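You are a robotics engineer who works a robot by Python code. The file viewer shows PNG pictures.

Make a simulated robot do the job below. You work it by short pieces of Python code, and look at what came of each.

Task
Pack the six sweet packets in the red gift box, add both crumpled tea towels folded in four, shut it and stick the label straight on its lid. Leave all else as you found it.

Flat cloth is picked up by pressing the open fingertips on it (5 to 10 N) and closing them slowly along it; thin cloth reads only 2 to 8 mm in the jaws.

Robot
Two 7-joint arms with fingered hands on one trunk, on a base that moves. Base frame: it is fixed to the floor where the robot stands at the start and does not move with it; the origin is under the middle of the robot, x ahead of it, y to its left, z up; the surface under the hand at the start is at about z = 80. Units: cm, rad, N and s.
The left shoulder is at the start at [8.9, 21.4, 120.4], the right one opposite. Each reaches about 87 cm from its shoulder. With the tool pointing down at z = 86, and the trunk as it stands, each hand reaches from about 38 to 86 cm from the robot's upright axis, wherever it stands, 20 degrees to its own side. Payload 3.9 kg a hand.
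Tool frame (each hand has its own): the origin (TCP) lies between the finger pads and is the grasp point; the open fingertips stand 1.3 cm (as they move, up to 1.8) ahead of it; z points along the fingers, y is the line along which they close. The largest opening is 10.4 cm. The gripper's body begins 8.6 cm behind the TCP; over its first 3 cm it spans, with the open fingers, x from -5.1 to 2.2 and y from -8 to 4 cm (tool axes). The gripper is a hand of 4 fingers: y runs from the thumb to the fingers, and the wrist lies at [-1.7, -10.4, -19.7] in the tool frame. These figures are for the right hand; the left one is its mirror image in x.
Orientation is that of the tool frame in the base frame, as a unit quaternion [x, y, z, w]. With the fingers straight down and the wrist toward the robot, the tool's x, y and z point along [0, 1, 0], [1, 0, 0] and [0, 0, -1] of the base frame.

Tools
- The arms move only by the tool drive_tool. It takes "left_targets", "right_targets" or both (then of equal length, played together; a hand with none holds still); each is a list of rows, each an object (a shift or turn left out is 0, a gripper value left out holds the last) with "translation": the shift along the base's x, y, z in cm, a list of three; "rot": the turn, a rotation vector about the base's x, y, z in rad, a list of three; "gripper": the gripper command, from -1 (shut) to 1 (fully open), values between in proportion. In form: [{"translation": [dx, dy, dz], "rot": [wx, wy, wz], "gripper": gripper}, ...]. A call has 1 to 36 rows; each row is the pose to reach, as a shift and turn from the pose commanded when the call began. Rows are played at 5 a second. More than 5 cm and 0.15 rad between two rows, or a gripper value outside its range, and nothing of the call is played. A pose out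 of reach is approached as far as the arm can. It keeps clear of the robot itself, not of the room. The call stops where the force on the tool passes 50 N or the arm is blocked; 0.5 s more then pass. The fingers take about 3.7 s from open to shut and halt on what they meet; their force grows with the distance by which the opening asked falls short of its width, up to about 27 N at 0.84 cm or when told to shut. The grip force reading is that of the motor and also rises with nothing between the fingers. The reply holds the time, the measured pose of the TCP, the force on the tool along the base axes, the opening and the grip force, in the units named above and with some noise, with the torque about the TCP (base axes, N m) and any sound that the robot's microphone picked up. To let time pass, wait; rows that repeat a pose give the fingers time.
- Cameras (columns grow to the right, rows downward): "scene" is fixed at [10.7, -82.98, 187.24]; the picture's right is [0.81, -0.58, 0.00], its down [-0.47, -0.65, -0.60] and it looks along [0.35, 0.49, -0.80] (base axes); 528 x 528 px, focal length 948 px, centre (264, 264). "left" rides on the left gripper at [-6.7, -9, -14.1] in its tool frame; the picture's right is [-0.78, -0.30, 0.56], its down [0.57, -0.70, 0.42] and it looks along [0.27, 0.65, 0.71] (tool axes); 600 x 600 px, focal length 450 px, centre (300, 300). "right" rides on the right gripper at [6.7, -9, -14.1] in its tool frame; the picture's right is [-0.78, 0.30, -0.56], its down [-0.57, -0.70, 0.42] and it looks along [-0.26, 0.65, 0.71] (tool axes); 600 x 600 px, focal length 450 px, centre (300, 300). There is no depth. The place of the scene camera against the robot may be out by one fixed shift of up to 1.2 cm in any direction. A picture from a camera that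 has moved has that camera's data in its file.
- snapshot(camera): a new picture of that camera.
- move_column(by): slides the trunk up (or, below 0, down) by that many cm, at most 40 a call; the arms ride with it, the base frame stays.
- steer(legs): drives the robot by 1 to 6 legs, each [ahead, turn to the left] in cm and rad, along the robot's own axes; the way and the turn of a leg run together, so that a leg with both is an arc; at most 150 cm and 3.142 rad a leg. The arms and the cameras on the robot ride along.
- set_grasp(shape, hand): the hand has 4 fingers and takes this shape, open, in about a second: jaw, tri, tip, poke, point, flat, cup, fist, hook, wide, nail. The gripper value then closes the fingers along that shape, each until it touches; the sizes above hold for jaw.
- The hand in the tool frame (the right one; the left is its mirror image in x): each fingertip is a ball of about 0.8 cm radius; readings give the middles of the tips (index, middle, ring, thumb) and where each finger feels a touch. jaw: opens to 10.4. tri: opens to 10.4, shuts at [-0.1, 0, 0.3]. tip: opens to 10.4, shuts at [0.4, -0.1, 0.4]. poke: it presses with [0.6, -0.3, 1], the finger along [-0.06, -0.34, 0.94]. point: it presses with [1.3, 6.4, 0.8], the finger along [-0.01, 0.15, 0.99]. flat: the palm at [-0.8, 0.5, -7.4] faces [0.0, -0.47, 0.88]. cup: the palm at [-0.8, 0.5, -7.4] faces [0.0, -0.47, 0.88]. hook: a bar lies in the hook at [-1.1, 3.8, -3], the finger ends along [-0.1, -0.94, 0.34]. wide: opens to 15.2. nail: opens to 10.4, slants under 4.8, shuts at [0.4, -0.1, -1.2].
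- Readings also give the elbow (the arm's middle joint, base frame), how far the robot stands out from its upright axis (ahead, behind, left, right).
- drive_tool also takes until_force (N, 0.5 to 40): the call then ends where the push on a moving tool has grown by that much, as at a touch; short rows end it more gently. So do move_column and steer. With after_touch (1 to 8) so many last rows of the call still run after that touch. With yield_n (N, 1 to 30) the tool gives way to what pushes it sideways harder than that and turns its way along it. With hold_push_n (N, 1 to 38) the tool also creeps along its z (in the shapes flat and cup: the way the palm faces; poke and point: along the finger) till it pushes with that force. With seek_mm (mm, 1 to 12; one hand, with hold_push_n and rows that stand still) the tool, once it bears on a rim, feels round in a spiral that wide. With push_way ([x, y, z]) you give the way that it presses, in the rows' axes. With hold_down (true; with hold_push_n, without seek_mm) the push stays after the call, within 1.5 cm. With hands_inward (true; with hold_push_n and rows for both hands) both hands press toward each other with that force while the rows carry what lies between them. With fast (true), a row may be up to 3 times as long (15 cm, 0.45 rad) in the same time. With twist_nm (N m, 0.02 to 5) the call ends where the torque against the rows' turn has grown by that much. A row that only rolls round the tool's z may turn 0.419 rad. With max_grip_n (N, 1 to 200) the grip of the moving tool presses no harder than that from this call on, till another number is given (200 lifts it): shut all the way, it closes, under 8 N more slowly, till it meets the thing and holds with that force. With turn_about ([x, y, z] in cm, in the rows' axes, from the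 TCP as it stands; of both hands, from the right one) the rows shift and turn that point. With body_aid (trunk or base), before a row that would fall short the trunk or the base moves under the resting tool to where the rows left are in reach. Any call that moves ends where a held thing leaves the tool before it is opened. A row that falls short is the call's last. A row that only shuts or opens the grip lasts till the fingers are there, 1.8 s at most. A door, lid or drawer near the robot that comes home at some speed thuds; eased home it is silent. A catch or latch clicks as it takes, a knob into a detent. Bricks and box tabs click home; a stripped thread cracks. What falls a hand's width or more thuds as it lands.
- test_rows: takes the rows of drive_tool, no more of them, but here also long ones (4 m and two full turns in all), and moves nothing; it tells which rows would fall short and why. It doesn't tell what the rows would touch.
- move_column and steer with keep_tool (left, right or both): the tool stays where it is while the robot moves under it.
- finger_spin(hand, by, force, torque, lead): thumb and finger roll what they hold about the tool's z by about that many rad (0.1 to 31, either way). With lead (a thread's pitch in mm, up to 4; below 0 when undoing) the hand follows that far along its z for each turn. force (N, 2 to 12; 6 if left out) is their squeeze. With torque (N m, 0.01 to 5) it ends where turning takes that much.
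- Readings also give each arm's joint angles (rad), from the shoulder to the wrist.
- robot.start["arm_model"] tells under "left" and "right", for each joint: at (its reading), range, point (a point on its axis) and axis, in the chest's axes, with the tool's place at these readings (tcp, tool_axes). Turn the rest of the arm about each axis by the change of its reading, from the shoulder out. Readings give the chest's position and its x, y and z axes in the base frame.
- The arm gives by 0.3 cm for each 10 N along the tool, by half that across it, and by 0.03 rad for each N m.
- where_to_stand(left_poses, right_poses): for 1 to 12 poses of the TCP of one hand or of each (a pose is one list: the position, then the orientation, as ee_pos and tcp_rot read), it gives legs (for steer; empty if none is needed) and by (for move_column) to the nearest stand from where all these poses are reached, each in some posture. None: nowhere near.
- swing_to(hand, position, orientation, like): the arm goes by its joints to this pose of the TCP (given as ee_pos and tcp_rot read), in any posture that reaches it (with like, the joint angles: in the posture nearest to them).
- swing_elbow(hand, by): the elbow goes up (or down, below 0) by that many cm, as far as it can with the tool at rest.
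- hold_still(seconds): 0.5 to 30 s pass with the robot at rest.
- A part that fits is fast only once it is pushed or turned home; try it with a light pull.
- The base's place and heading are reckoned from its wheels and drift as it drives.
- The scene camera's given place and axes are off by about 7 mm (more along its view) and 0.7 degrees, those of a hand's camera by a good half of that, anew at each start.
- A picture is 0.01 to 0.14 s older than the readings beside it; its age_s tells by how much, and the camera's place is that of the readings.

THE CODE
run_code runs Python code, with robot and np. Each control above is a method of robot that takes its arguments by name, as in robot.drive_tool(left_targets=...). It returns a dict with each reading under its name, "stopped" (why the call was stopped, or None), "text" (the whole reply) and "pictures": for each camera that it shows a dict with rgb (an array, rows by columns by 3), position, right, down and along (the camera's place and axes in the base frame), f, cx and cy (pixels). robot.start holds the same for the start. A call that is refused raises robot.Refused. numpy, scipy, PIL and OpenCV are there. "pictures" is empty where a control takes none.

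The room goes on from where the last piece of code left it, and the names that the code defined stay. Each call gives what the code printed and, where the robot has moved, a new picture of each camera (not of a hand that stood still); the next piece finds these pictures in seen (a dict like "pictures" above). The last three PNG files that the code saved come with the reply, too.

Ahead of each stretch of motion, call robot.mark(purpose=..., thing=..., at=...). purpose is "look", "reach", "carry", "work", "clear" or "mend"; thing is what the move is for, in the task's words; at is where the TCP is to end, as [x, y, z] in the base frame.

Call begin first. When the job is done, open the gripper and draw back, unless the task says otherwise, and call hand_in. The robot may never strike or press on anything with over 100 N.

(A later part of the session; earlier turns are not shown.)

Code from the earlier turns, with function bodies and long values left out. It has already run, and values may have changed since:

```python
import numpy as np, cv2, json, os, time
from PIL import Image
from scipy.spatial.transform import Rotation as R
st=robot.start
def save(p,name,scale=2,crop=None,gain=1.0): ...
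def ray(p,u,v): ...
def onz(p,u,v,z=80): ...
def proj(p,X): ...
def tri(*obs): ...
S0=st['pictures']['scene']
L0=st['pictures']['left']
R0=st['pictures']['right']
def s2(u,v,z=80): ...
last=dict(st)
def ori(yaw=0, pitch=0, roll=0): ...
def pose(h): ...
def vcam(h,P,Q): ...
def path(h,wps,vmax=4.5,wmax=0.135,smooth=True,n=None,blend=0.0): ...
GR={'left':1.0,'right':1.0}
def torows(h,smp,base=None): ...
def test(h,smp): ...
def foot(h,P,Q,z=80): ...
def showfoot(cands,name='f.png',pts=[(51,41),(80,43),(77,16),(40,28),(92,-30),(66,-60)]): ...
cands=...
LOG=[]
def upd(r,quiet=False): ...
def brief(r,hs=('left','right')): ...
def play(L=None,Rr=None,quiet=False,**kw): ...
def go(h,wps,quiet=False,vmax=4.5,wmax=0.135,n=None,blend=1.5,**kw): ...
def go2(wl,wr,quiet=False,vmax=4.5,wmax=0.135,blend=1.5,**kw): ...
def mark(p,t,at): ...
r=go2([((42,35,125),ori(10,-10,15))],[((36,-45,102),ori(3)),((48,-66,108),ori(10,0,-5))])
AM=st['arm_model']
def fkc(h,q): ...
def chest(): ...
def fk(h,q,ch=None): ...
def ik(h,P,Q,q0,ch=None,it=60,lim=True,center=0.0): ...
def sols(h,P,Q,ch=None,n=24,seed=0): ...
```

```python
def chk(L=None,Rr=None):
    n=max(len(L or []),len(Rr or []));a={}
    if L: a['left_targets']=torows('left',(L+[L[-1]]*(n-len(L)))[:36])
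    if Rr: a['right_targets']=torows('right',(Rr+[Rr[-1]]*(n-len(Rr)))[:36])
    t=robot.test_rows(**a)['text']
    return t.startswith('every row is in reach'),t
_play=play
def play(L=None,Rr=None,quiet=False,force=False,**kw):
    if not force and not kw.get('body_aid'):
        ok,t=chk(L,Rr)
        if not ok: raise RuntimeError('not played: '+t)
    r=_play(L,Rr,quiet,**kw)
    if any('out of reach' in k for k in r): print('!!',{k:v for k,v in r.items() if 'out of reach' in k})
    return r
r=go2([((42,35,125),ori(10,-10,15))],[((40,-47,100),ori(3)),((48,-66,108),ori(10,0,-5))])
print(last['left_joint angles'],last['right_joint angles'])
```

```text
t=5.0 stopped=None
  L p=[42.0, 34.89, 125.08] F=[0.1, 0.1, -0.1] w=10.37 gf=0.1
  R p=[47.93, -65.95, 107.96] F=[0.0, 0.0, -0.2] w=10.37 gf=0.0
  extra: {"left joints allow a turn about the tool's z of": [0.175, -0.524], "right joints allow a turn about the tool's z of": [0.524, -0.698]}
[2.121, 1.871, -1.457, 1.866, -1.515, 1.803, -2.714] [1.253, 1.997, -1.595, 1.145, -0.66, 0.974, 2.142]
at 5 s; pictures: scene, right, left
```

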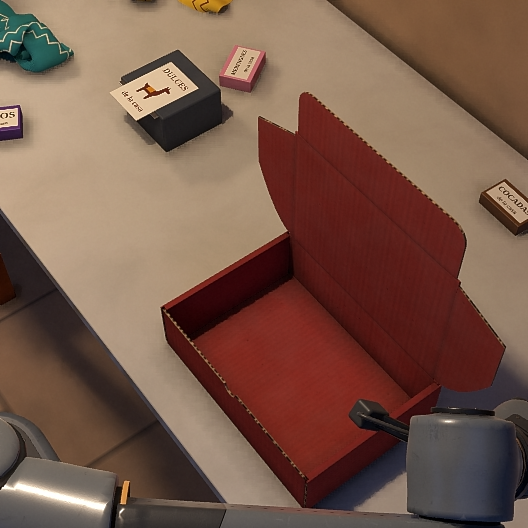

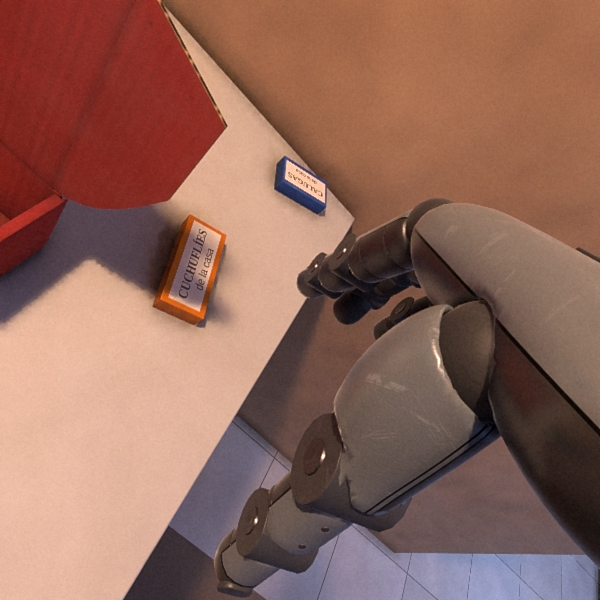

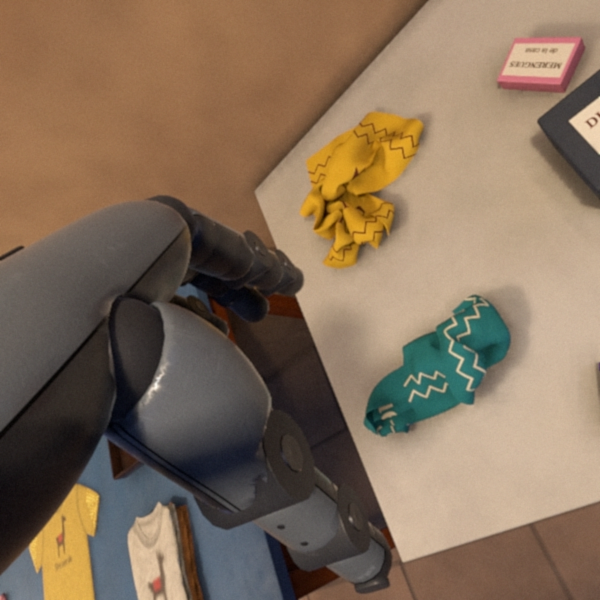

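```python
S1,L1,R1=seen['scene'],seen['left'],seen['right']
save(L1,'l.png',4,(280,0,600,460),1.2)
save(R1,'r.png',4,(120,120,380,350),1.2)
# top-down mosaics
def topview(p,z=80,xr=(25,105),yr=(-80,72),s=6):
    xs=np.arange(xr[1],xr[0],-1/s);ys=np.arange(yr[1],yr[0],-1/s)
    X,Y=np.meshgrid(xs,ys,indexing='ij');W=np.stack([X,Y,np.full_like(X,z)],-1)
    uv=proj(p,W).astype(np.float32);dep=(W-p['position'])@np.array(p['along'])
    uv[dep<=0]=-10
    return cv2.remap(np.asarray(p['rgb']).astype(np.uint8),uv[...,0],uv[...,1],cv2.INTER_CUBIC)
def grid(im,xr,yr,s,step=10):
    im=im.copy()
    for x in range(int(np.ceil(xr[0]/step)*step),int(xr[1])+1,step):
        v=int((xr[1]-x)*s);ov=im.copy();cv2.line(ov,(0,v),(im.shape[1],v),(0,255,0),1);im=cv2.addWeighted(ov,0.35,im,0.65,0);cv2.putText(im,str(x),(2,v-2),0,0.45,(255,255,255),1)
    for y in range(int(np.ceil(yr[0]/step)*step),int(yr[1])+1,step):
        u=int((yr[1]-y)*s);ov=im.copy();cv2.line(ov,(u,0),(u,im.shape[0]),(0,255,0),1);im=cv2.addWeighted(ov,0.35,im,0.65,0);cv2.putText(im,str(y),(u+2,12),0,0.45,(255,255,255),1)
    return im
def tv(p,z=80,xr=(25,105),yr=(-80,72),s=6,step=10): return grid(topview(p,z,xr,yr,s),xr,yr,s,step)
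a=[tv(p,s=4.5) for p in (S1,L1,R1,L0)]
Image.fromarray(np.vstack([np.hstack(a[:2]),np.hstack(a[2:])])).save('t.png')
```

```text
at 5 s; pictures: l.png, r.png, t.png
```

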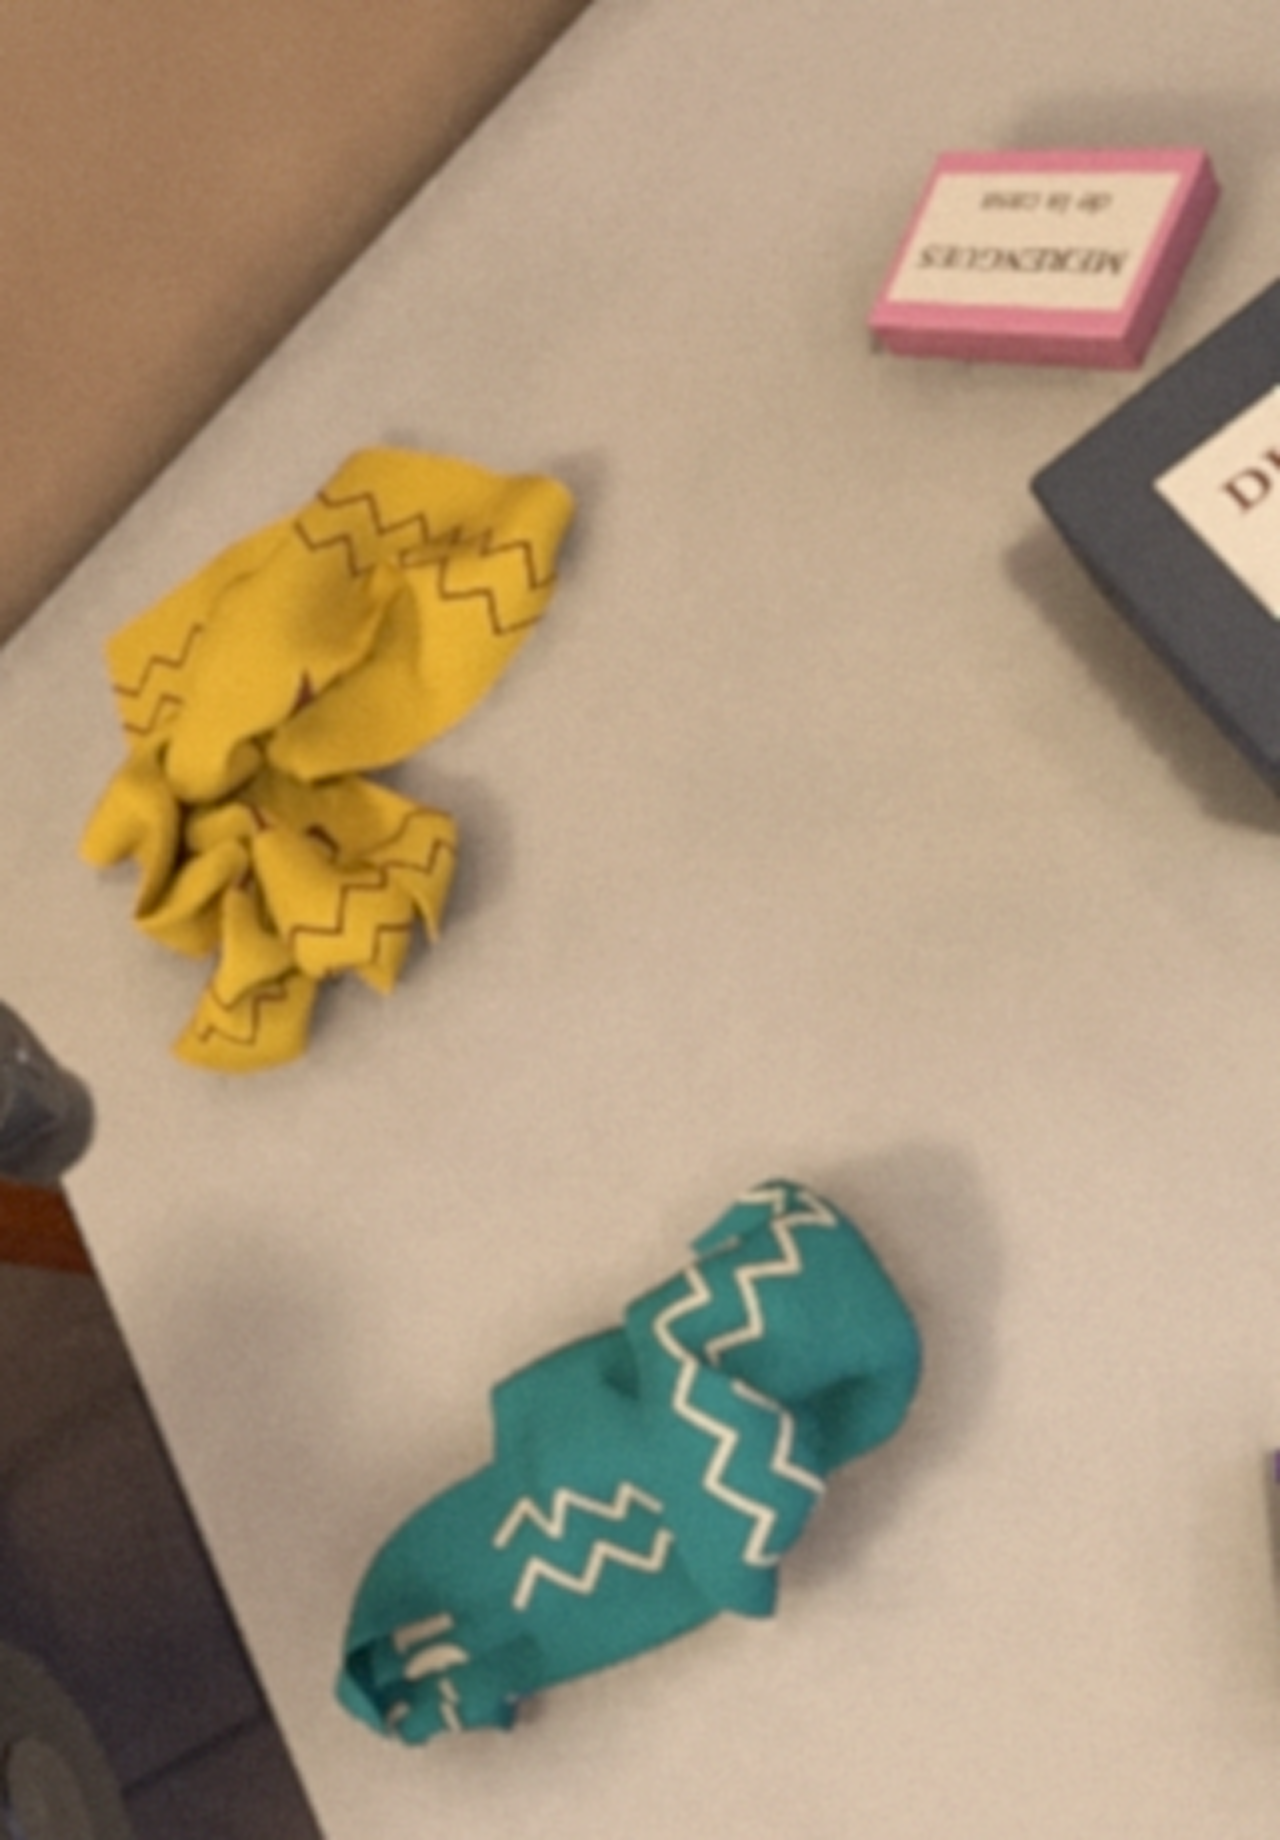

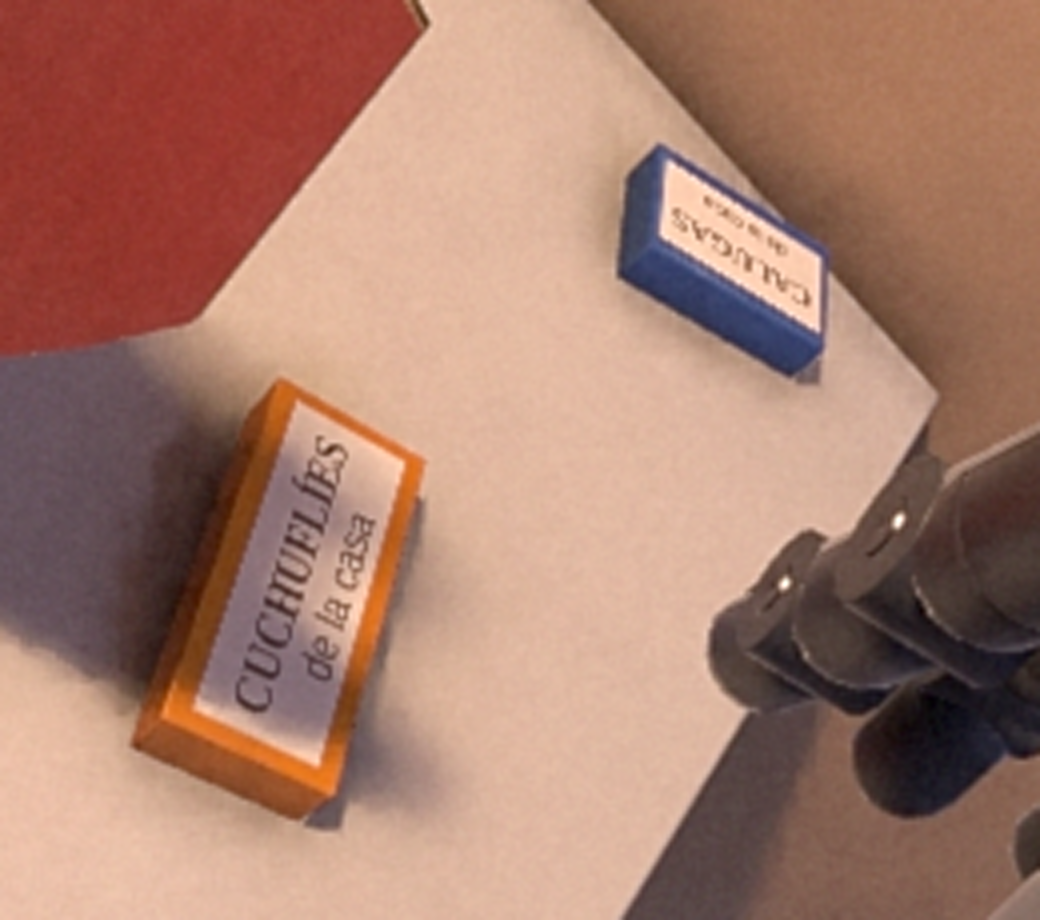

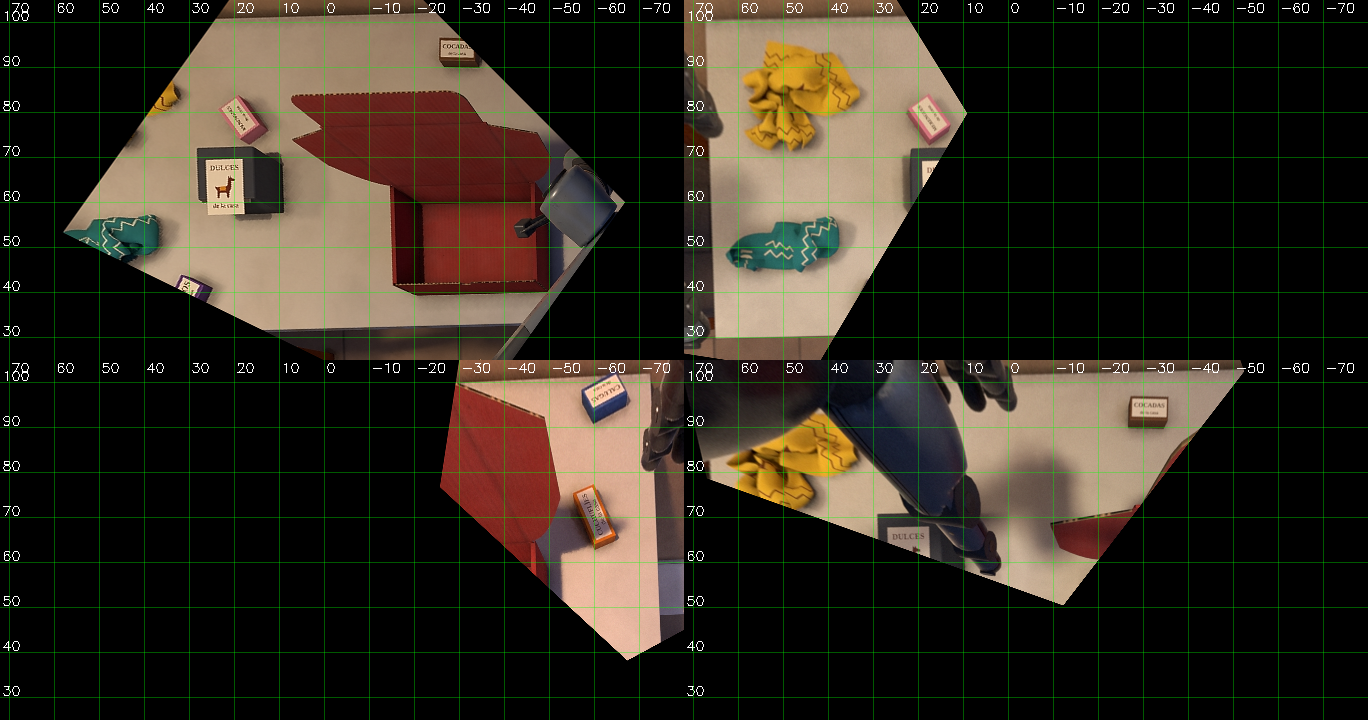

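```python
for uv in [(235,418),(290,465),(395,552),(600,555),(170,530),(215,556),(600,599),(300,599)]: print(uv,onz(R1,*uv,0))
print('leg left',onz(S1,14,298,0),onz(S1,0,304,0))
print('base',[onz(S0,100,528,z) for z in (0,20,30)],[onz(S0,78,492,z) for z in (0,20,30)])
print('R0 leg',onz(R0,168,585,0),onz(R0,175,565,0))
a=[tv(p,0,(-100,140),(-260,160),2.2,20) for p in (R1,R0,L1,S0)]
Image.fromarray(np.vstack([np.hstack(a[:2]),np.hstack(a[2:])])).save('t.png')
save(R1,'r.png',2,None,1.5)
```

```text
(235, 418) [ 103.76 -102.41    0.  ]
(290, 465) [ 105.05 -126.9     0.  ]
(395, 552) [ 108.64 -179.99   -0.  ]
(600, 555) [ 196.27 -327.46    0.  ]
(170, 530) [  68.61 -104.46    0.  ]
(215, 556) [  70.69 -119.13    0.  ]
(600, 599) [ 171.65 -325.15    0.  ]
(300, 599) [  76.36 -149.55   -0.  ]
leg left [37.6  57.99 -0.  ] [34.09 58.36 -0.  ]
base [array([25.98, -4.02,  0.  ]), array([ 24.35, -12.46,  20.  ]), array([ 23.54, -16.68,  30.  ])] [array([26.11,  5.46,  0.  ]), array([24.47, -3.99, 20.  ]), array([23.64, -8.71, 30.  ])]
R0 leg [ 35.88 -69.52  -0.  ] [ 39.62 -69.13   0.  ]
at 5 s; pictures: t.png, r.png
```

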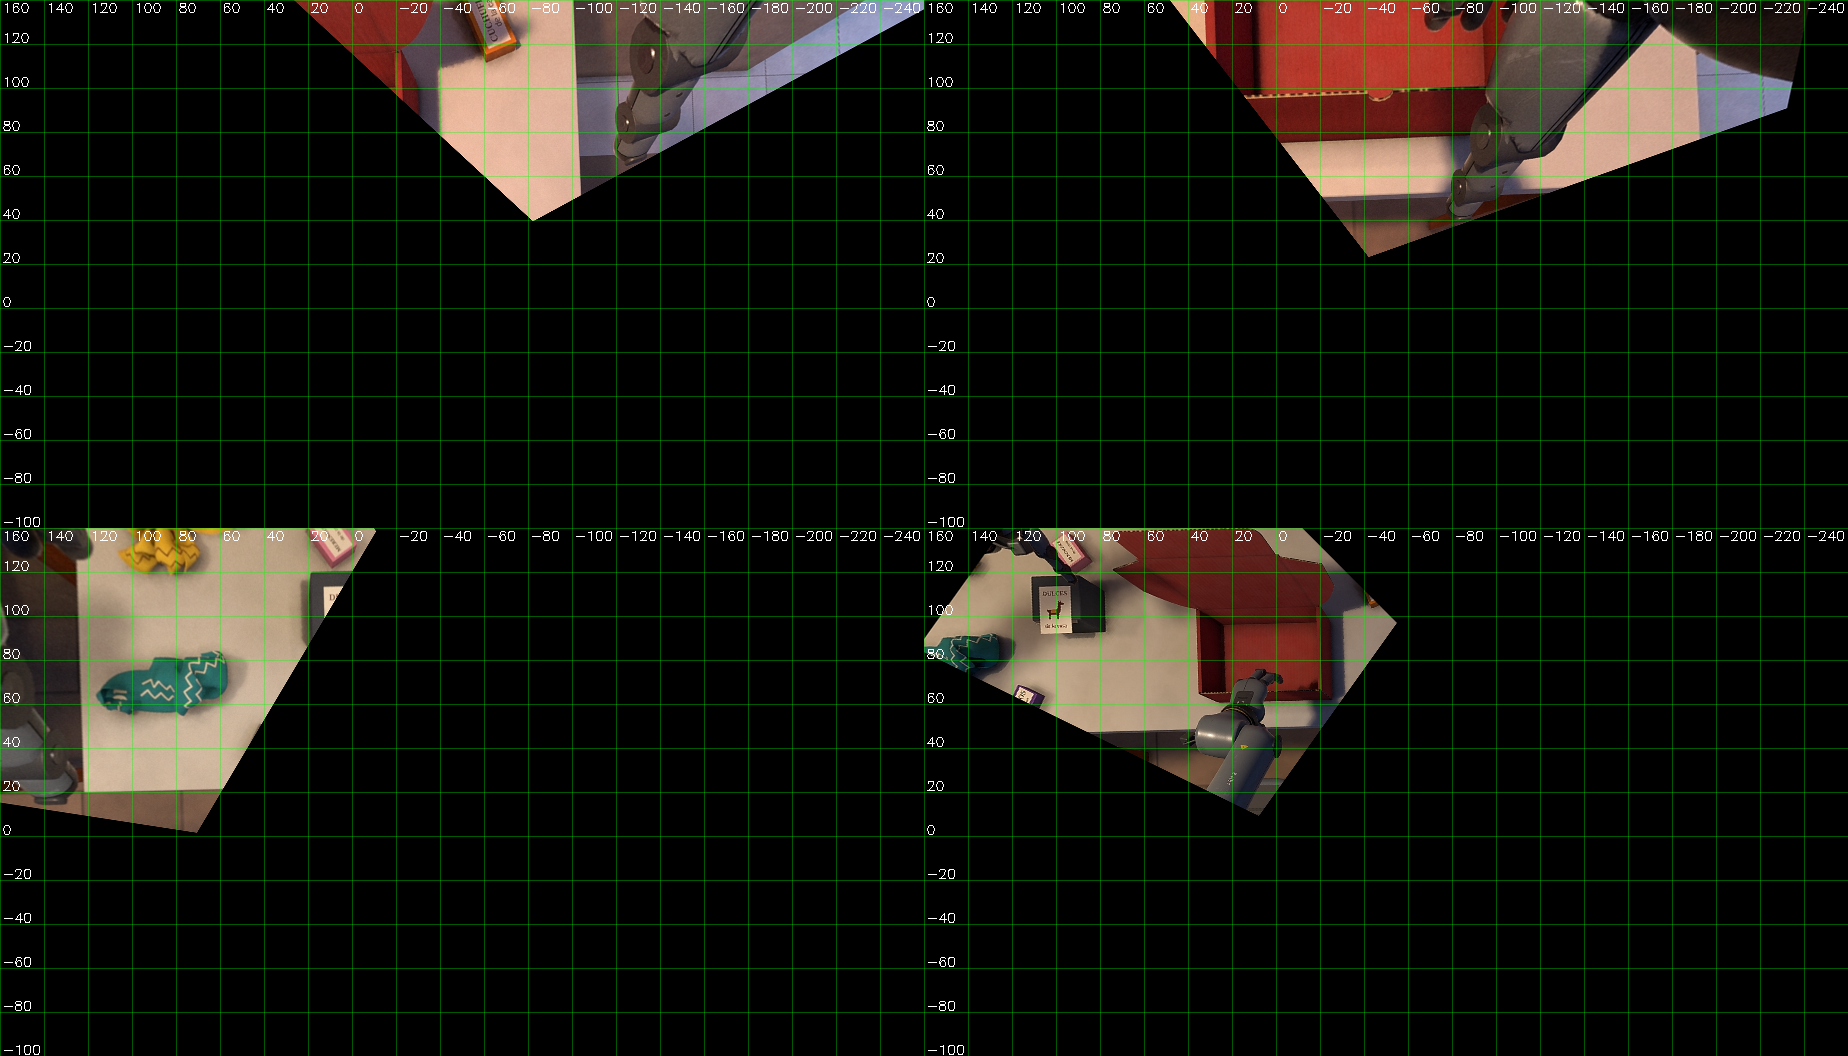

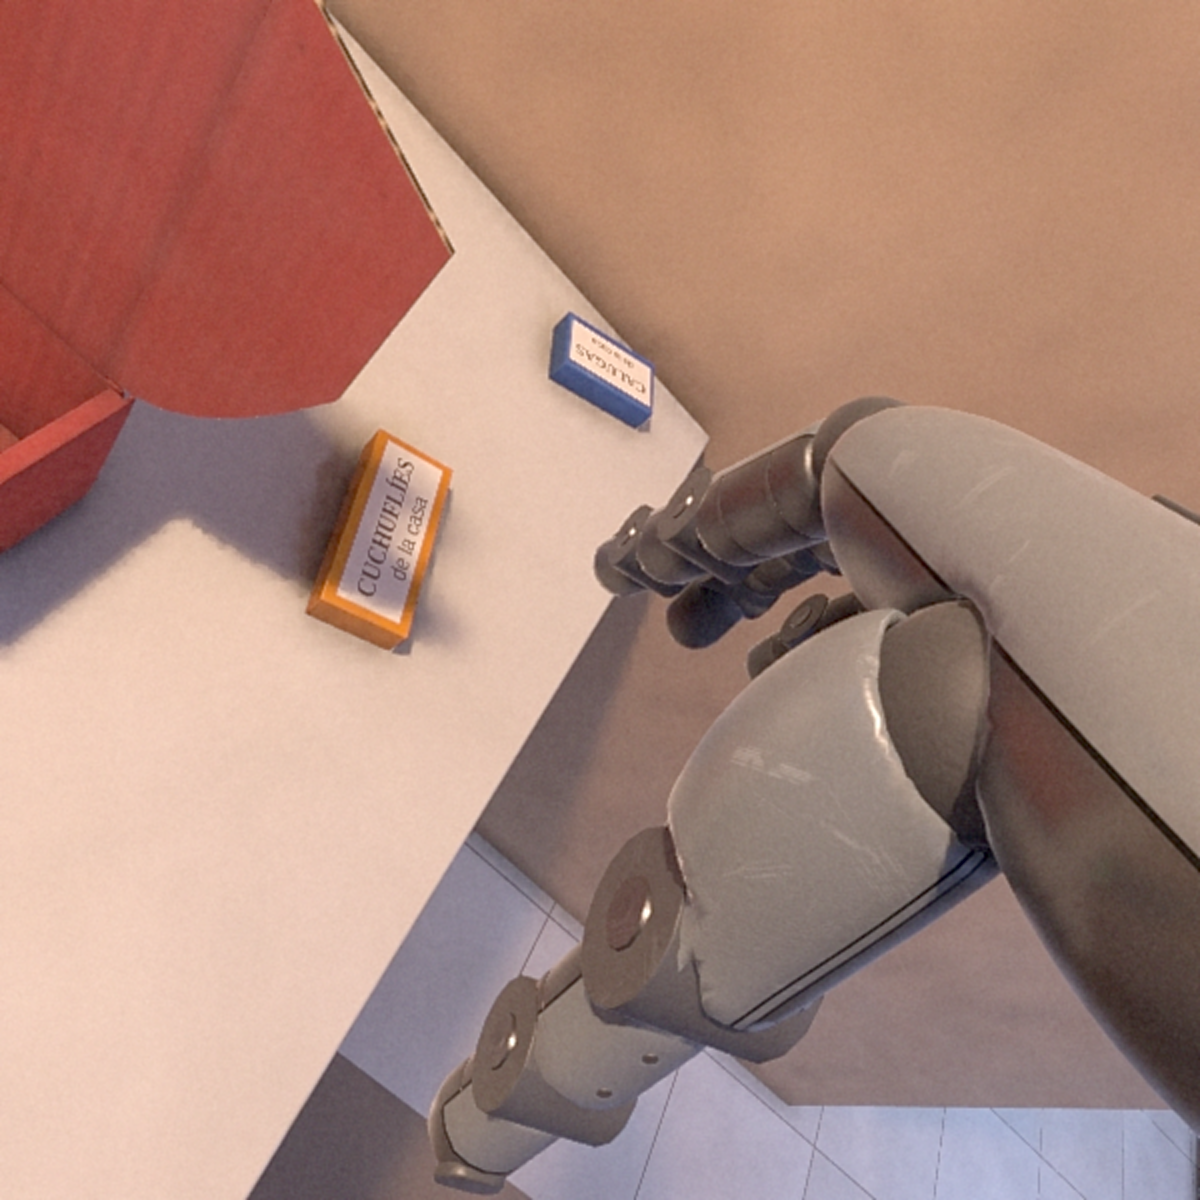

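```python
def zc(p,crop,sc): return lambda u,v,z=80: onz(p,crop[0]+u/sc-0.5+0.5/sc+0.0,crop[1]+v/sc-0.5+0.5/sc,z)
def rect(pts):
    pts=np.array(pts)[:,:2];c=pts.mean(0)
    e1=(pts[1]-pts[0]+pts[2]-pts[3])/2;e2=(pts[3]-pts[0]+pts[2]-pts[1])/2
    return 'c=%s e1=%.1f@%.0f e2=%.1f@%.0f'%(c,np.linalg.norm(e1),np.degrees(np.arctan2(e1[1],e1[0])),np.linalg.norm(e2),np.degrees(np.arctan2(e2[1],e2[0])))
def hgt(f,bot,top):
    b=f(*bot,80);zs=np.arange(80,92,0.05);d=[np.linalg.norm(f(*top,z)[:2]-b[:2]) for z in zs];return zs[np.argmin(d)]-80,min(d)
f=zc(R1,(120,120),4)
print('orange h',hgt(f,(133,745),(163,718)),hgt(f,(302,820),(335,795)));print(rect([f(*q,82) for q in [(163,718),(283,379),(426,460),(335,795)]]))
print('blue h',hgt(f,(618,275),(652,240)),hgt(f,(793,377),(825,345)));print(rect([f(*q,82.3) for q in [(652,240),(825,345),(830,250),(660,145)]]))
f=zc(L1,(280,0),4)
print('pink h',hgt(f,(1140,370),(1130,338)),hgt(f,(1221,188),(1205,150)));print(rect([f(*q,82) for q in [(870,322),(1130,338),(1205,150),(938,155)]]))
f=zc(L0,(0,0),2)
print('coc h',hgt(f,(948,370),(942,348)));print(rect([f(*q,82) for q in [(942,348),(1060,260),(1014,226),(902,312)]]))
save(S1,'s.png',6,(0,30,280,160),1.3)
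print(onz(L1,599,365,82),onz(L1,599,400,80))
```

```text
orange h (np.float64(1.8499999999998948), np.float64(0.013993208271413276)) (np.float64(1.899999999999892), np.float64(0.027466902660353093))
c=[ 69.28 -59.98] e1=11.7@23 e2=4.8@-66
blue h (np.float64(2.149999999999878), np.float64(0.09357243877386866)) (np.float64(2.0499999999998835), np.float64(0.22015608180886215))
c=[ 94.95 -62.09] e1=8.2@-61 e2=4.9@28
pink h (np.float64(1.8499999999998948), np.float64(0.14748986353645116)) (np.float64(2.0499999999998835), np.float64(0.02526618925649183))
c=[77.66 17.73] e1=8.2@-144 e2=5.4@-52
coc h (np.float64(1.9499999999998892), np.float64(0.20833181774172627))
c=[ 92.27 -30.63] e1=7.8@-90 e2=4.5@-0
[42.52 31.06 82.  ] [39.49 33.24 80.  ]
at 5 s; pictures: s.png
```

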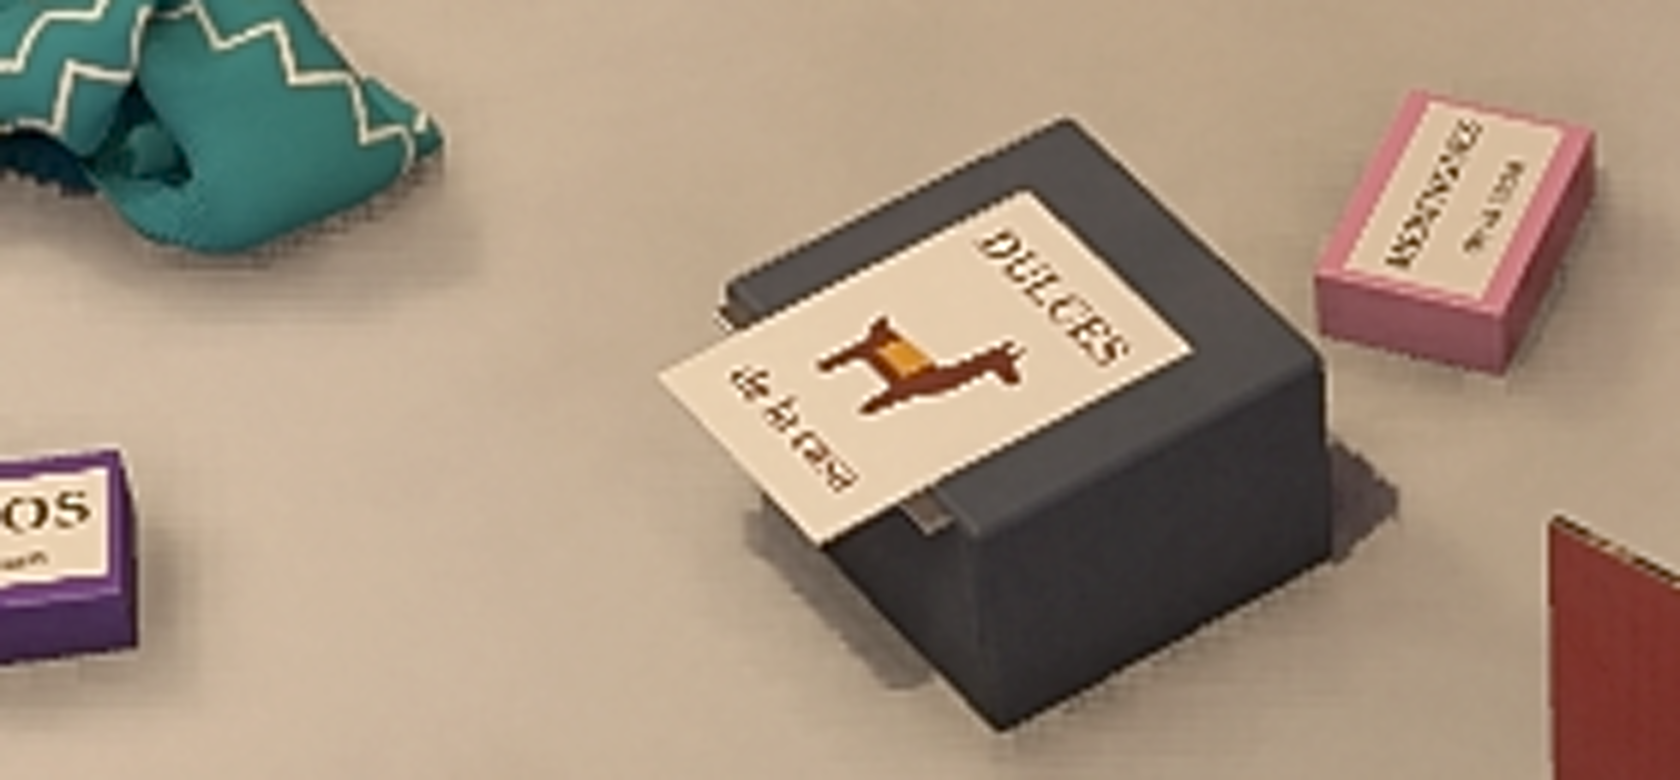

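```python
f=zc(S1,(0,30),6)
print('purple',[f(*q,82) for q in [(118,452),(130,590),(0,462),(0,602)]],hgt(f,(138,648),(130,590)))
print('pink S',rect([f(*q,82) for q in [(1412,92),(1316,275),(1503,315),(1595,130)]]))
print('holder h',hgt(f,(1000,735),(975,535)),hgt(f,(1333,555),(1323,365)))
for z in (87,87.5):
    print('holder',rect([f(*q,z) for q in [(975,535),(1323,365),(1068,117),(725,285)]]))
    print('label',rect([f(*q,z) for q in [(820,548),(1193,350),(1027,190),(657,375)]]))
g=zc(L1,(280,0),4)
print('holder corner',tri((S1,1068/6,30+117/6),(L1,280+1032/4,485/4)),'label corner',tri((S1,1027/6,30+190/6),(L1,280+1153/4,483/4)))
print('pink corner',tri((S1,1316/6,30+275/6),(L1,280+1130/4,338/4)),tri((S1,1595/6,30+130/6),(L1,280+938/4,155/4)))
for yaw in (55,60,65):
    print(yaw,test('left',path('left',[((40,29.5,95),ori(yaw)),((40,29.5,81),ori(yaw))])))
for q,m,e in sols('left',(40,29.5,81),ori(60)): print(q,round(m,2),e)
print()
for q,m,e in sols('left',(50,-26,82),ori(-90)): print(q,round(m,2),e)
print()
for q,m,e in sols('left',(50,-26,82),ori(0)): print(q,round(m,2),e)
print()
for q,m,e in sols('left',(77.7,17.7,81),ori(-53)): print(q,round(m,2),e)
```

```text
purple [array([43.41, 29.58, 82.  ]), array([41.33, 24.77, 82.  ]), array([40.7 , 31.05, 82.  ]), array([38.39, 26.33, 82.  ])] (np.float64(2.0499999999998835), np.float64(0.2123087961955083))
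pink S c=[77.85 17.05] e1=7.9@-144 e2=5.4@-53
holder h (np.float64(7.149999999999594), np.float64(0.03323979789357026)) (np.float64(6.749999999999616), np.float64(0.01777902655240002))
holder c=[62.95 15.02] e1=10.6@1 e2=11.7@91
label c=[60.12 15.15] e1=11.5@3 e2=7.7@91
holder c=[62.69 14.53] e1=10.6@1 e2=11.6@91
label c=[59.88 14.66] e1=11.4@3 e2=7.7@91
holder corner (array([68.45, 21.8 , 86.04]), [0.23, 0.23]) label corner (array([65.91, 19.68, 86.37]), [0.16, 0.16])
pink corner (array([73.28, 17.38, 81.19]), [0.21, 0.21]) (array([83.21, 17.9 , 81.18]), [0.01, 0.01])
55 every row is in reach
left fingertips at the last pose, as now bent (base frame): [[44.3, 33.7, 80.7], [42.5, 35.1, 80.6], [40.5, 36.5, 81.0], [36.5, 24.6, 80.8]]
60 every row is in reach
left fingertips at the last pose, as now bent (base frame): [[43.9, 34.1, 80.7], [42.0, 35.3, 80.6], [39.9, 36.5, 81.0], [37.0, 24.4, 80.8]]
65 every row is in reach
left fingertips at the last pose, as now bent (base frame): [[43.5, 34.4, 80.7], [41.5, 35.5, 80.6], [39.3, 36.5, 81.0], [37.5, 24.1, 80.8]]
[-0.3   0.01 -0.28  2.18 -0.66 -1.62  1.09] 0.33 [ 0.85 21.52 89.22]
[ 1.42  1.38 -1.92  2.21 -2.32  1.4  -0.74] 0.31 [ 24.91  45.82 123.22]
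[ 0.78  1.43 -1.2   2.23 -2.45  1.58 -0.96] 0.28 [ 19.68  48.85 116.14]
[-0.11  0.86 -0.61  2.32 -0.03 -1.83  1.82] 0.18 [ 6.49 43.11 97.37]
[-0.34 -0.07  0.07  2.39  2.64  1.6  -2.42] 0.12 [ 0.17 20.2  89.43]

[ 1.58  0.02 -2.    0.84 -0.41  0.55  2.05] 0.43 [ 36.13  11.99 115.55]
[ 1.06 -0.04 -1.08  1.13  1.16 -0.99 -0.4 ] 0.37 [ 32.55  13.95 104.01]
[ 2.   -0.29 -2.43  0.8  -2.63 -0.57 -1.26] 0.11 [ 30.63   2.29 122.36]

[ 1.32 -0.14 -1.58  1.17  0.65 -1.35  1.79] 0.26 [ 33.15   9.4  108.88]
[ 1.63 -0.18 -1.65  0.85 -2.08  1.15 -1.56] 0.22 [ 33.34   6.13 116.17]
at 5 s; pictures: scene
```

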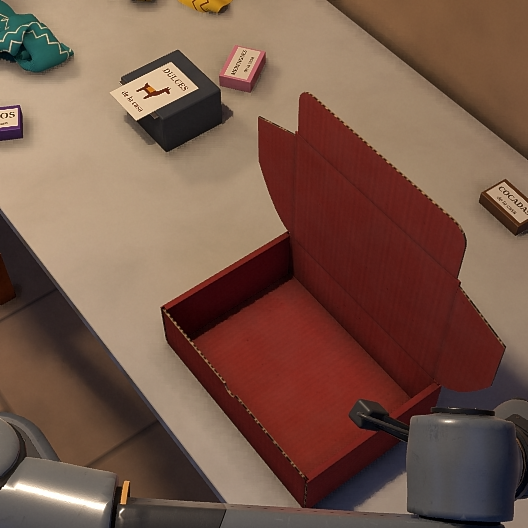

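```python
def G(w): return float(np.clip(2*w/10.4-1,-1,1))
mark('reach','purple sweet packet',(38.7,29.7,82))
r=go('left',[((38.7,29.7,93),ori(62),G(8))])
print(last['left_fingertips'],last['left_joint angles'])
L2=robot.snapshot(camera='left')['pictures']['left']
Image.fromarray(tv(L2,82,(28,52),(18,42),35,2)).save('t.png')
```

```text
t=7.4 stopped=None
  L p=[38.66, 29.73, 92.97] F=[0.2, 0.1, -0.1] w=8.13 gf=0.0
  extra: {"left joints allow a turn about the tool's z of": [1.222, -4.538]}
[[-1.08, 4.81, 0.51], [1.1, 4.87, 0.39], [3.45, 4.84, 0.03], [0.04, -4.78, 0.28]] [1.733, 1.662, -1.901, 2.405, -2.072, 1.538, -0.934]
at 7 s; pictures: scene, left, t.png
```

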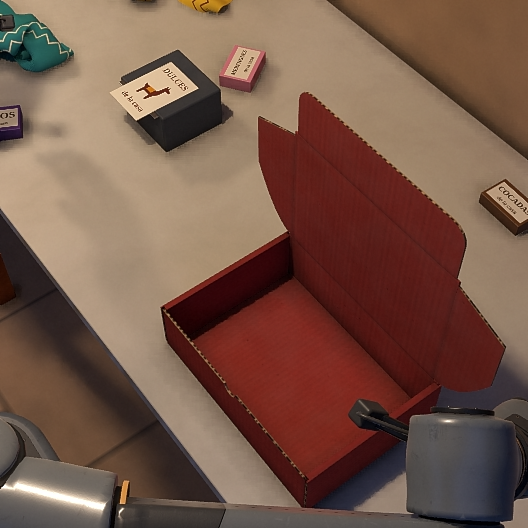

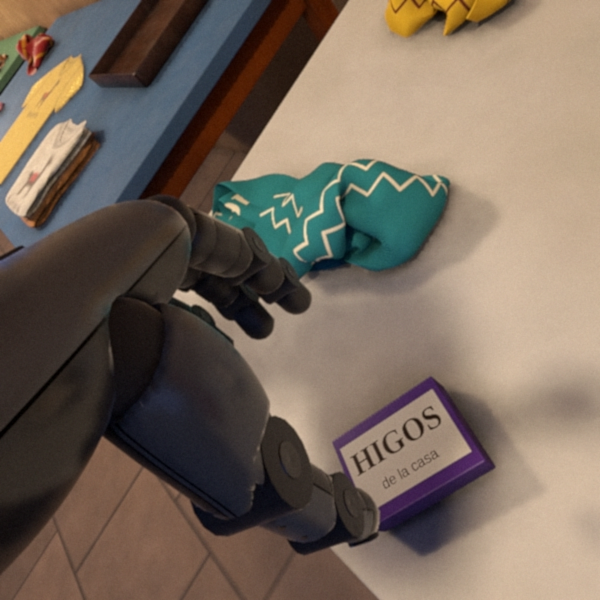

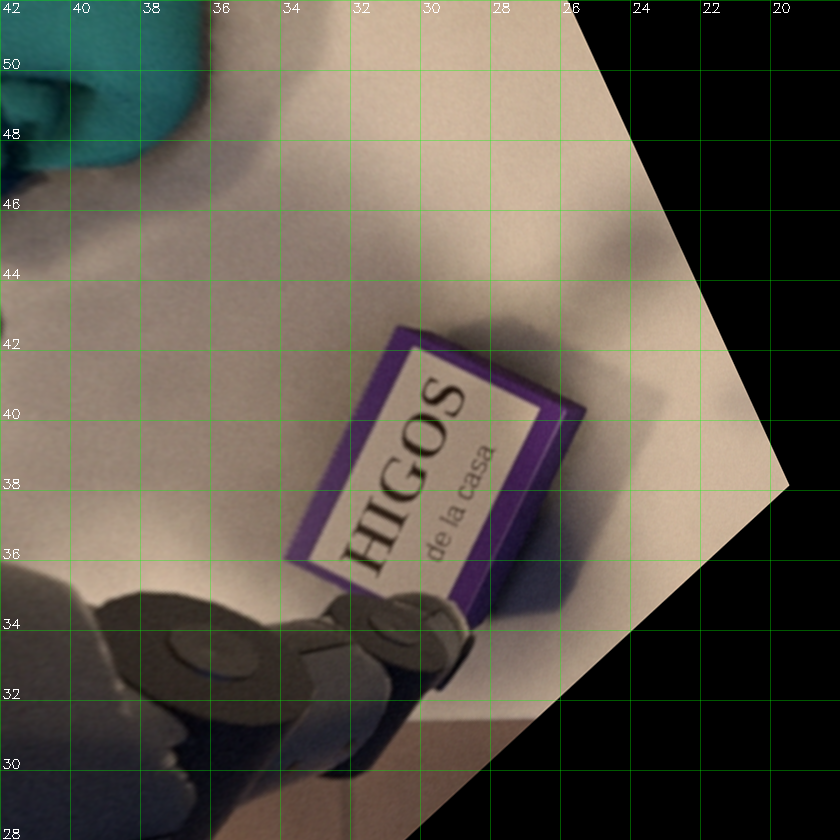

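```python
def hold(h,g,n=1,**kw):
    P,Q=pose(h)
    rows=[dict(gripper=float(g))]*n
    r=robot.drive_tool(**{h+'_targets':rows},**kw);GR[h]=g;upd(r,True);brief(r,[h]);return r
r=go('left',[((38.8,29.6,81.5),ori(63),G(7.4))],vmax=3.5)
r=hold('left',-1,1,max_grip_n=8)
print(r['text'])
```

```text
t=8.9 stopped=None
  L p=[38.79, 29.62, 81.51] F=[0.2, 0.1, 0.3] w=7.52 gf=0.1
  extra: {"left joints allow a turn about the tool's z of": [1.396, -4.538]}
t=11.0 stopped=None
  L p=[38.87, 29.62, 81.5] F=[0.3, 0.3, 0.2] w=4.99 gf=8.6
  extra: {'left_mean force': [0.3, 0.27, 0.68], 'left_touch': [[-1.03, 2.62, 0.48], [1.08, 2.51, 0.34], [3.2, 2.49, -0.04], [-0.01, -2.92, 0.39]], 'right_mean force': [-0.06, -0.06, -0.08], "left joints allow a turn about the tool's z of": [1.396, -4.538]}
time_s: 11.0
left_ee_pos: [38.87, 29.62, 81.5]
left_tcp_rot: [0.234, 0.972, 0.002, 0.0]
left_contact_force: [0.3, 0.3, 0.2]
left_mean force: [0.3, 0.27, 0.68]
left_torque: [0.0, 0.03, 0.01]
left_gripper_width: 4.99
left_gripper_force: 8.6
left_shape: jaw
left_fingertips: [[-1.03, 3.11, 0.42], [1.06, 3.27, 0.32], [3.14, 3.12, -0.09], [0.01, -3.45, 0.32]]
left_touch: [[-1.03, 2.62, 0.48], [1.08, 2.51, 0.34], [3.2, 2.49, -0.04], [-0.01, -2.92, 0.39]]
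left_joint angles: [1.487, 1.365, -1.986, 2.231, -2.281, 1.415, -0.668]
left_elbow: [25.29, 45.39, 124.12]
right_ee_pos: [47.94, -65.94, 107.96]
right_tcp_rot: [0.645, 0.763, -0.029, 0.032]
right_contact_force: [0.1, 0.1, -0.1]
right_mean force: [-0.06, -0.06, -0.08]
right_torque: [-0.02, 0.0, -0.01]
right_gripper_width: 10.37
right_gripper_force: 0.1
right_shape: jaw
right_fingertips: [[1.22, 5.87, 0.31], [-1.19, 6.01, 0.38], [-3.46, 6.05, 0.02], [-0.03, -6.01, 0.12]]
right_joint angles: [1.253, 1.997, -1.595, 1.145, -0.66, 0.974, 2.14]
right_elbow: [8.31, -49.6, 127.81]
left joints allow a turn about the tool's z of: [1.396, -4.538]
trunk travel left (down, up): [-62.9, 31.1]
robot x, y, heading: [-0.36, -0.35, 0.003]
stands out: [55.0, 24.0, 53.0, 78.0]
chest position: [0.0, -0.0, 117.7]
chest axes: [[1.0, 0.0, -0.0001], [0.0, 1.0, 0.0001], [0.0001, -0.0001, 1.0]]
at 11 s; pictures: scene, left
```

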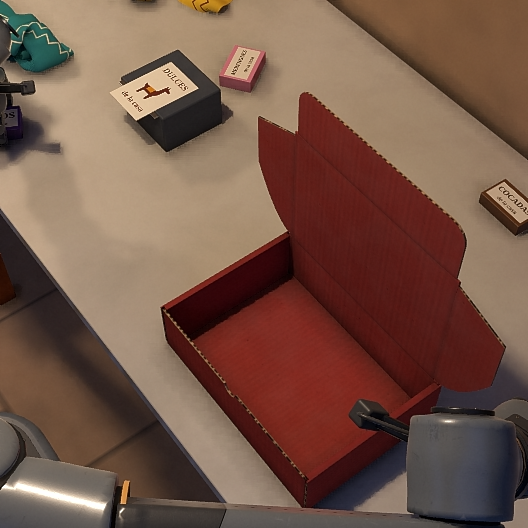

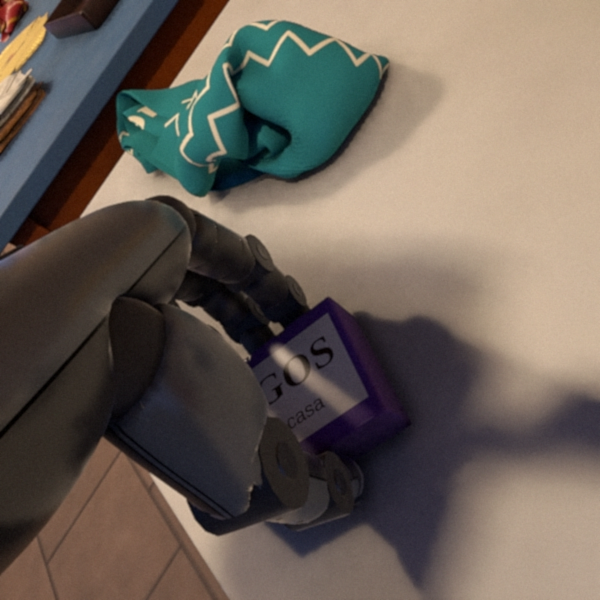

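```python
print('right flap tip',tri((S1,505.5,346),(R1,226.5,126)))
print('right flap 2',tri((S1,492,386),(R1,168,200.5)))
print('right back top outer',tri((S1,440.5,385),(R1,66,200)))
for z in (87,87.3,87.6):
    print(z,'R0 front top',onz(R0,0,177,z),onz(R0,192,300,z),onz(R0,227,323,z),onz(R0,336,391,z),'left wall top inner',onz(R0,0,114,z),onz(R0,156,13,z),'outer',onz(R0,0,92,z))
print('R0 front bottom',onz(R0,0,272),onz(R0,298,442),'inner floor',[onz(R0,*q,80.3) for q in [(131,99),(25,190),(334,250),(352,325),(338,388)]])
print('R1 right wall bottom',onz(R1,0,276),onz(R1,47,243),'top',onz(R1,0,243,87.3),onz(R1,66,200,87.3),onz(R1,0,229,87.3))
for yaw in (-90,0,90):
    w=[((38.8,29.6,88),ori(60)),((43,0,95),ori((60+yaw)/2)),((44.6,-26.5,93),ori(yaw)),((44.6,-26.5,82),ori(yaw))]
    s=path('left',w,blend=1.5);print(yaw,len(s),test('left',s))
```

```text
right flap tip (array([ 61.63, -54.95, 103.22]), [0.03, 0.03])
right flap 2 (array([ 62.46, -54.78,  93.57]), [0.07, 0.07])
right back top outer (array([ 64.2 , -47.04,  80.91]), [0.09, 0.09])
87 R0 front top [ 38.92 -22.75  87.  ] [ 39.35 -33.86  87.  ] [ 39.41 -36.25  87.  ] [ 39.84 -44.49  87.  ] left wall top inner [ 42.18 -20.23  87.  ] [ 59.36 -19.64  87.  ] outer [ 43.42 -19.28  87.  ]
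87.3 R0 front top [ 38.72 -22.88  87.3 ] [ 39.15 -33.84  87.3 ] [ 39.2  -36.19  87.3 ] [ 39.63 -44.31  87.3 ] left wall top inner [ 41.93 -20.4   87.3 ] [ 58.88 -19.82  87.3 ] outer [ 43.16 -19.45  87.3 ]
87.6 R0 front top [ 38.52 -23.01  87.6 ] [ 38.94 -33.81  87.6 ] [ 39.   -36.13  87.6 ] [ 39.42 -44.14  87.6 ] left wall top inner [ 41.69 -20.56  87.6 ] [ 58.39 -19.99  87.6 ] outer [ 42.9  -19.63  87.6 ]
R0 front bottom [ 37.96 -24.07  80.  ] [ 39.01 -46.68  80.  ] inner floor [array([ 57.38, -20.86,  80.3 ]), array([ 43.61, -21.42,  80.3 ]), array([ 58.54, -43.49,  80.3 ]), array([ 51.72, -47.98,  80.3 ]), array([ 44.92, -48.47,  80.3 ])]
R1 right wall bottom [ 54.78 -49.56  80.  ] [ 59.98 -49.33  80.  ] top [ 53.53 -49.43  87.3 ] [ 59.98 -49.1   87.3 ] [ 54.3  -48.59  87.3 ]
-90 25 left hand would fall short: row 20, 21, 22, 23, 24, 25 (row 20: joint 7 at its end (1 is at the shoulder); short by 1.2 cm and 0.052 rad; another posture of the arm reaches the last pose; with body_aid the robot looks for a place from which the rows are in reach)
left fingertips at the last pose, as now bent (base frame): [[43.6, -29.6, 81.6], [45.7, -29.7, 81.7], [47.8, -29.7, 82.0], [44.5, -23.0, 81.7]]
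0 18 every row is in reach
left fingertips at the last pose, as now bent (base frame): [[47.6, -27.5, 81.6], [47.7, -25.4, 81.7], [47.7, -23.3, 82.0], [41.0, -26.5, 81.7]]
90 18 left hand would fall short: row 13, 14, 15, 16, 17, 18 (row 13: the arm would meet the robot's body; short by 2.2 cm and 0.017 rad; no clear posture reaches the last pose from here; with body_aid the robot looks for a place from which the rows are in reach)
left fingertips at the last pose, as now bent (base frame): [[45.5, -23.4, 81.6], [43.4, -23.3, 81.7], [41.3, -23.3, 82.0], [44.6, -30.0, 81.7]]
at 11 s; pictures: scene
```

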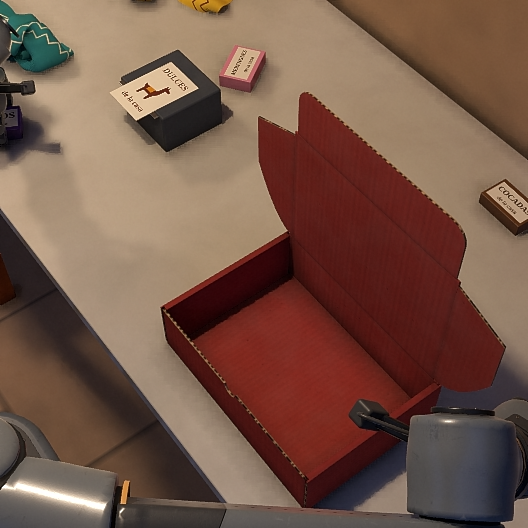

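```python
mark('carry','purple sweet packet',(53,-25.8,81.9))
r=go('left',[((38.8,29.6,88),ori(60)),((44,0,95),ori(28)),((51,-25.8,93),ori(2))],blend=2)
print(last['left_joint angles'])
L3=robot.snapshot(camera='left')['pictures']['left']
Image.fromarray(np.hstack([tv(L3,80.3,(34,66),(-52,-14),20,2),tv(L3,87.3,(34,66),(-52,-14),20,2)])).save('t.png')
```

```text
t=14.9 stopped=None
  L p=[51.01, -25.83, 92.97] F=[0.3, 0.1, -1.2] w=4.93 gf=8.0
  extra: {'left_touch': [[-1.03, 2.51, 0.39], [1.02, 2.51, 0.29], [3.18, 2.57, 0.02], [0.02, -2.9, 0.36]], "left joints allow a turn about the tool's z of": [1.047, 0.0]}
[1.796, -0.042, -1.518, 0.972, -1.965, 1.293, -1.621]
at 15 s; pictures: scene, left, t.png
```

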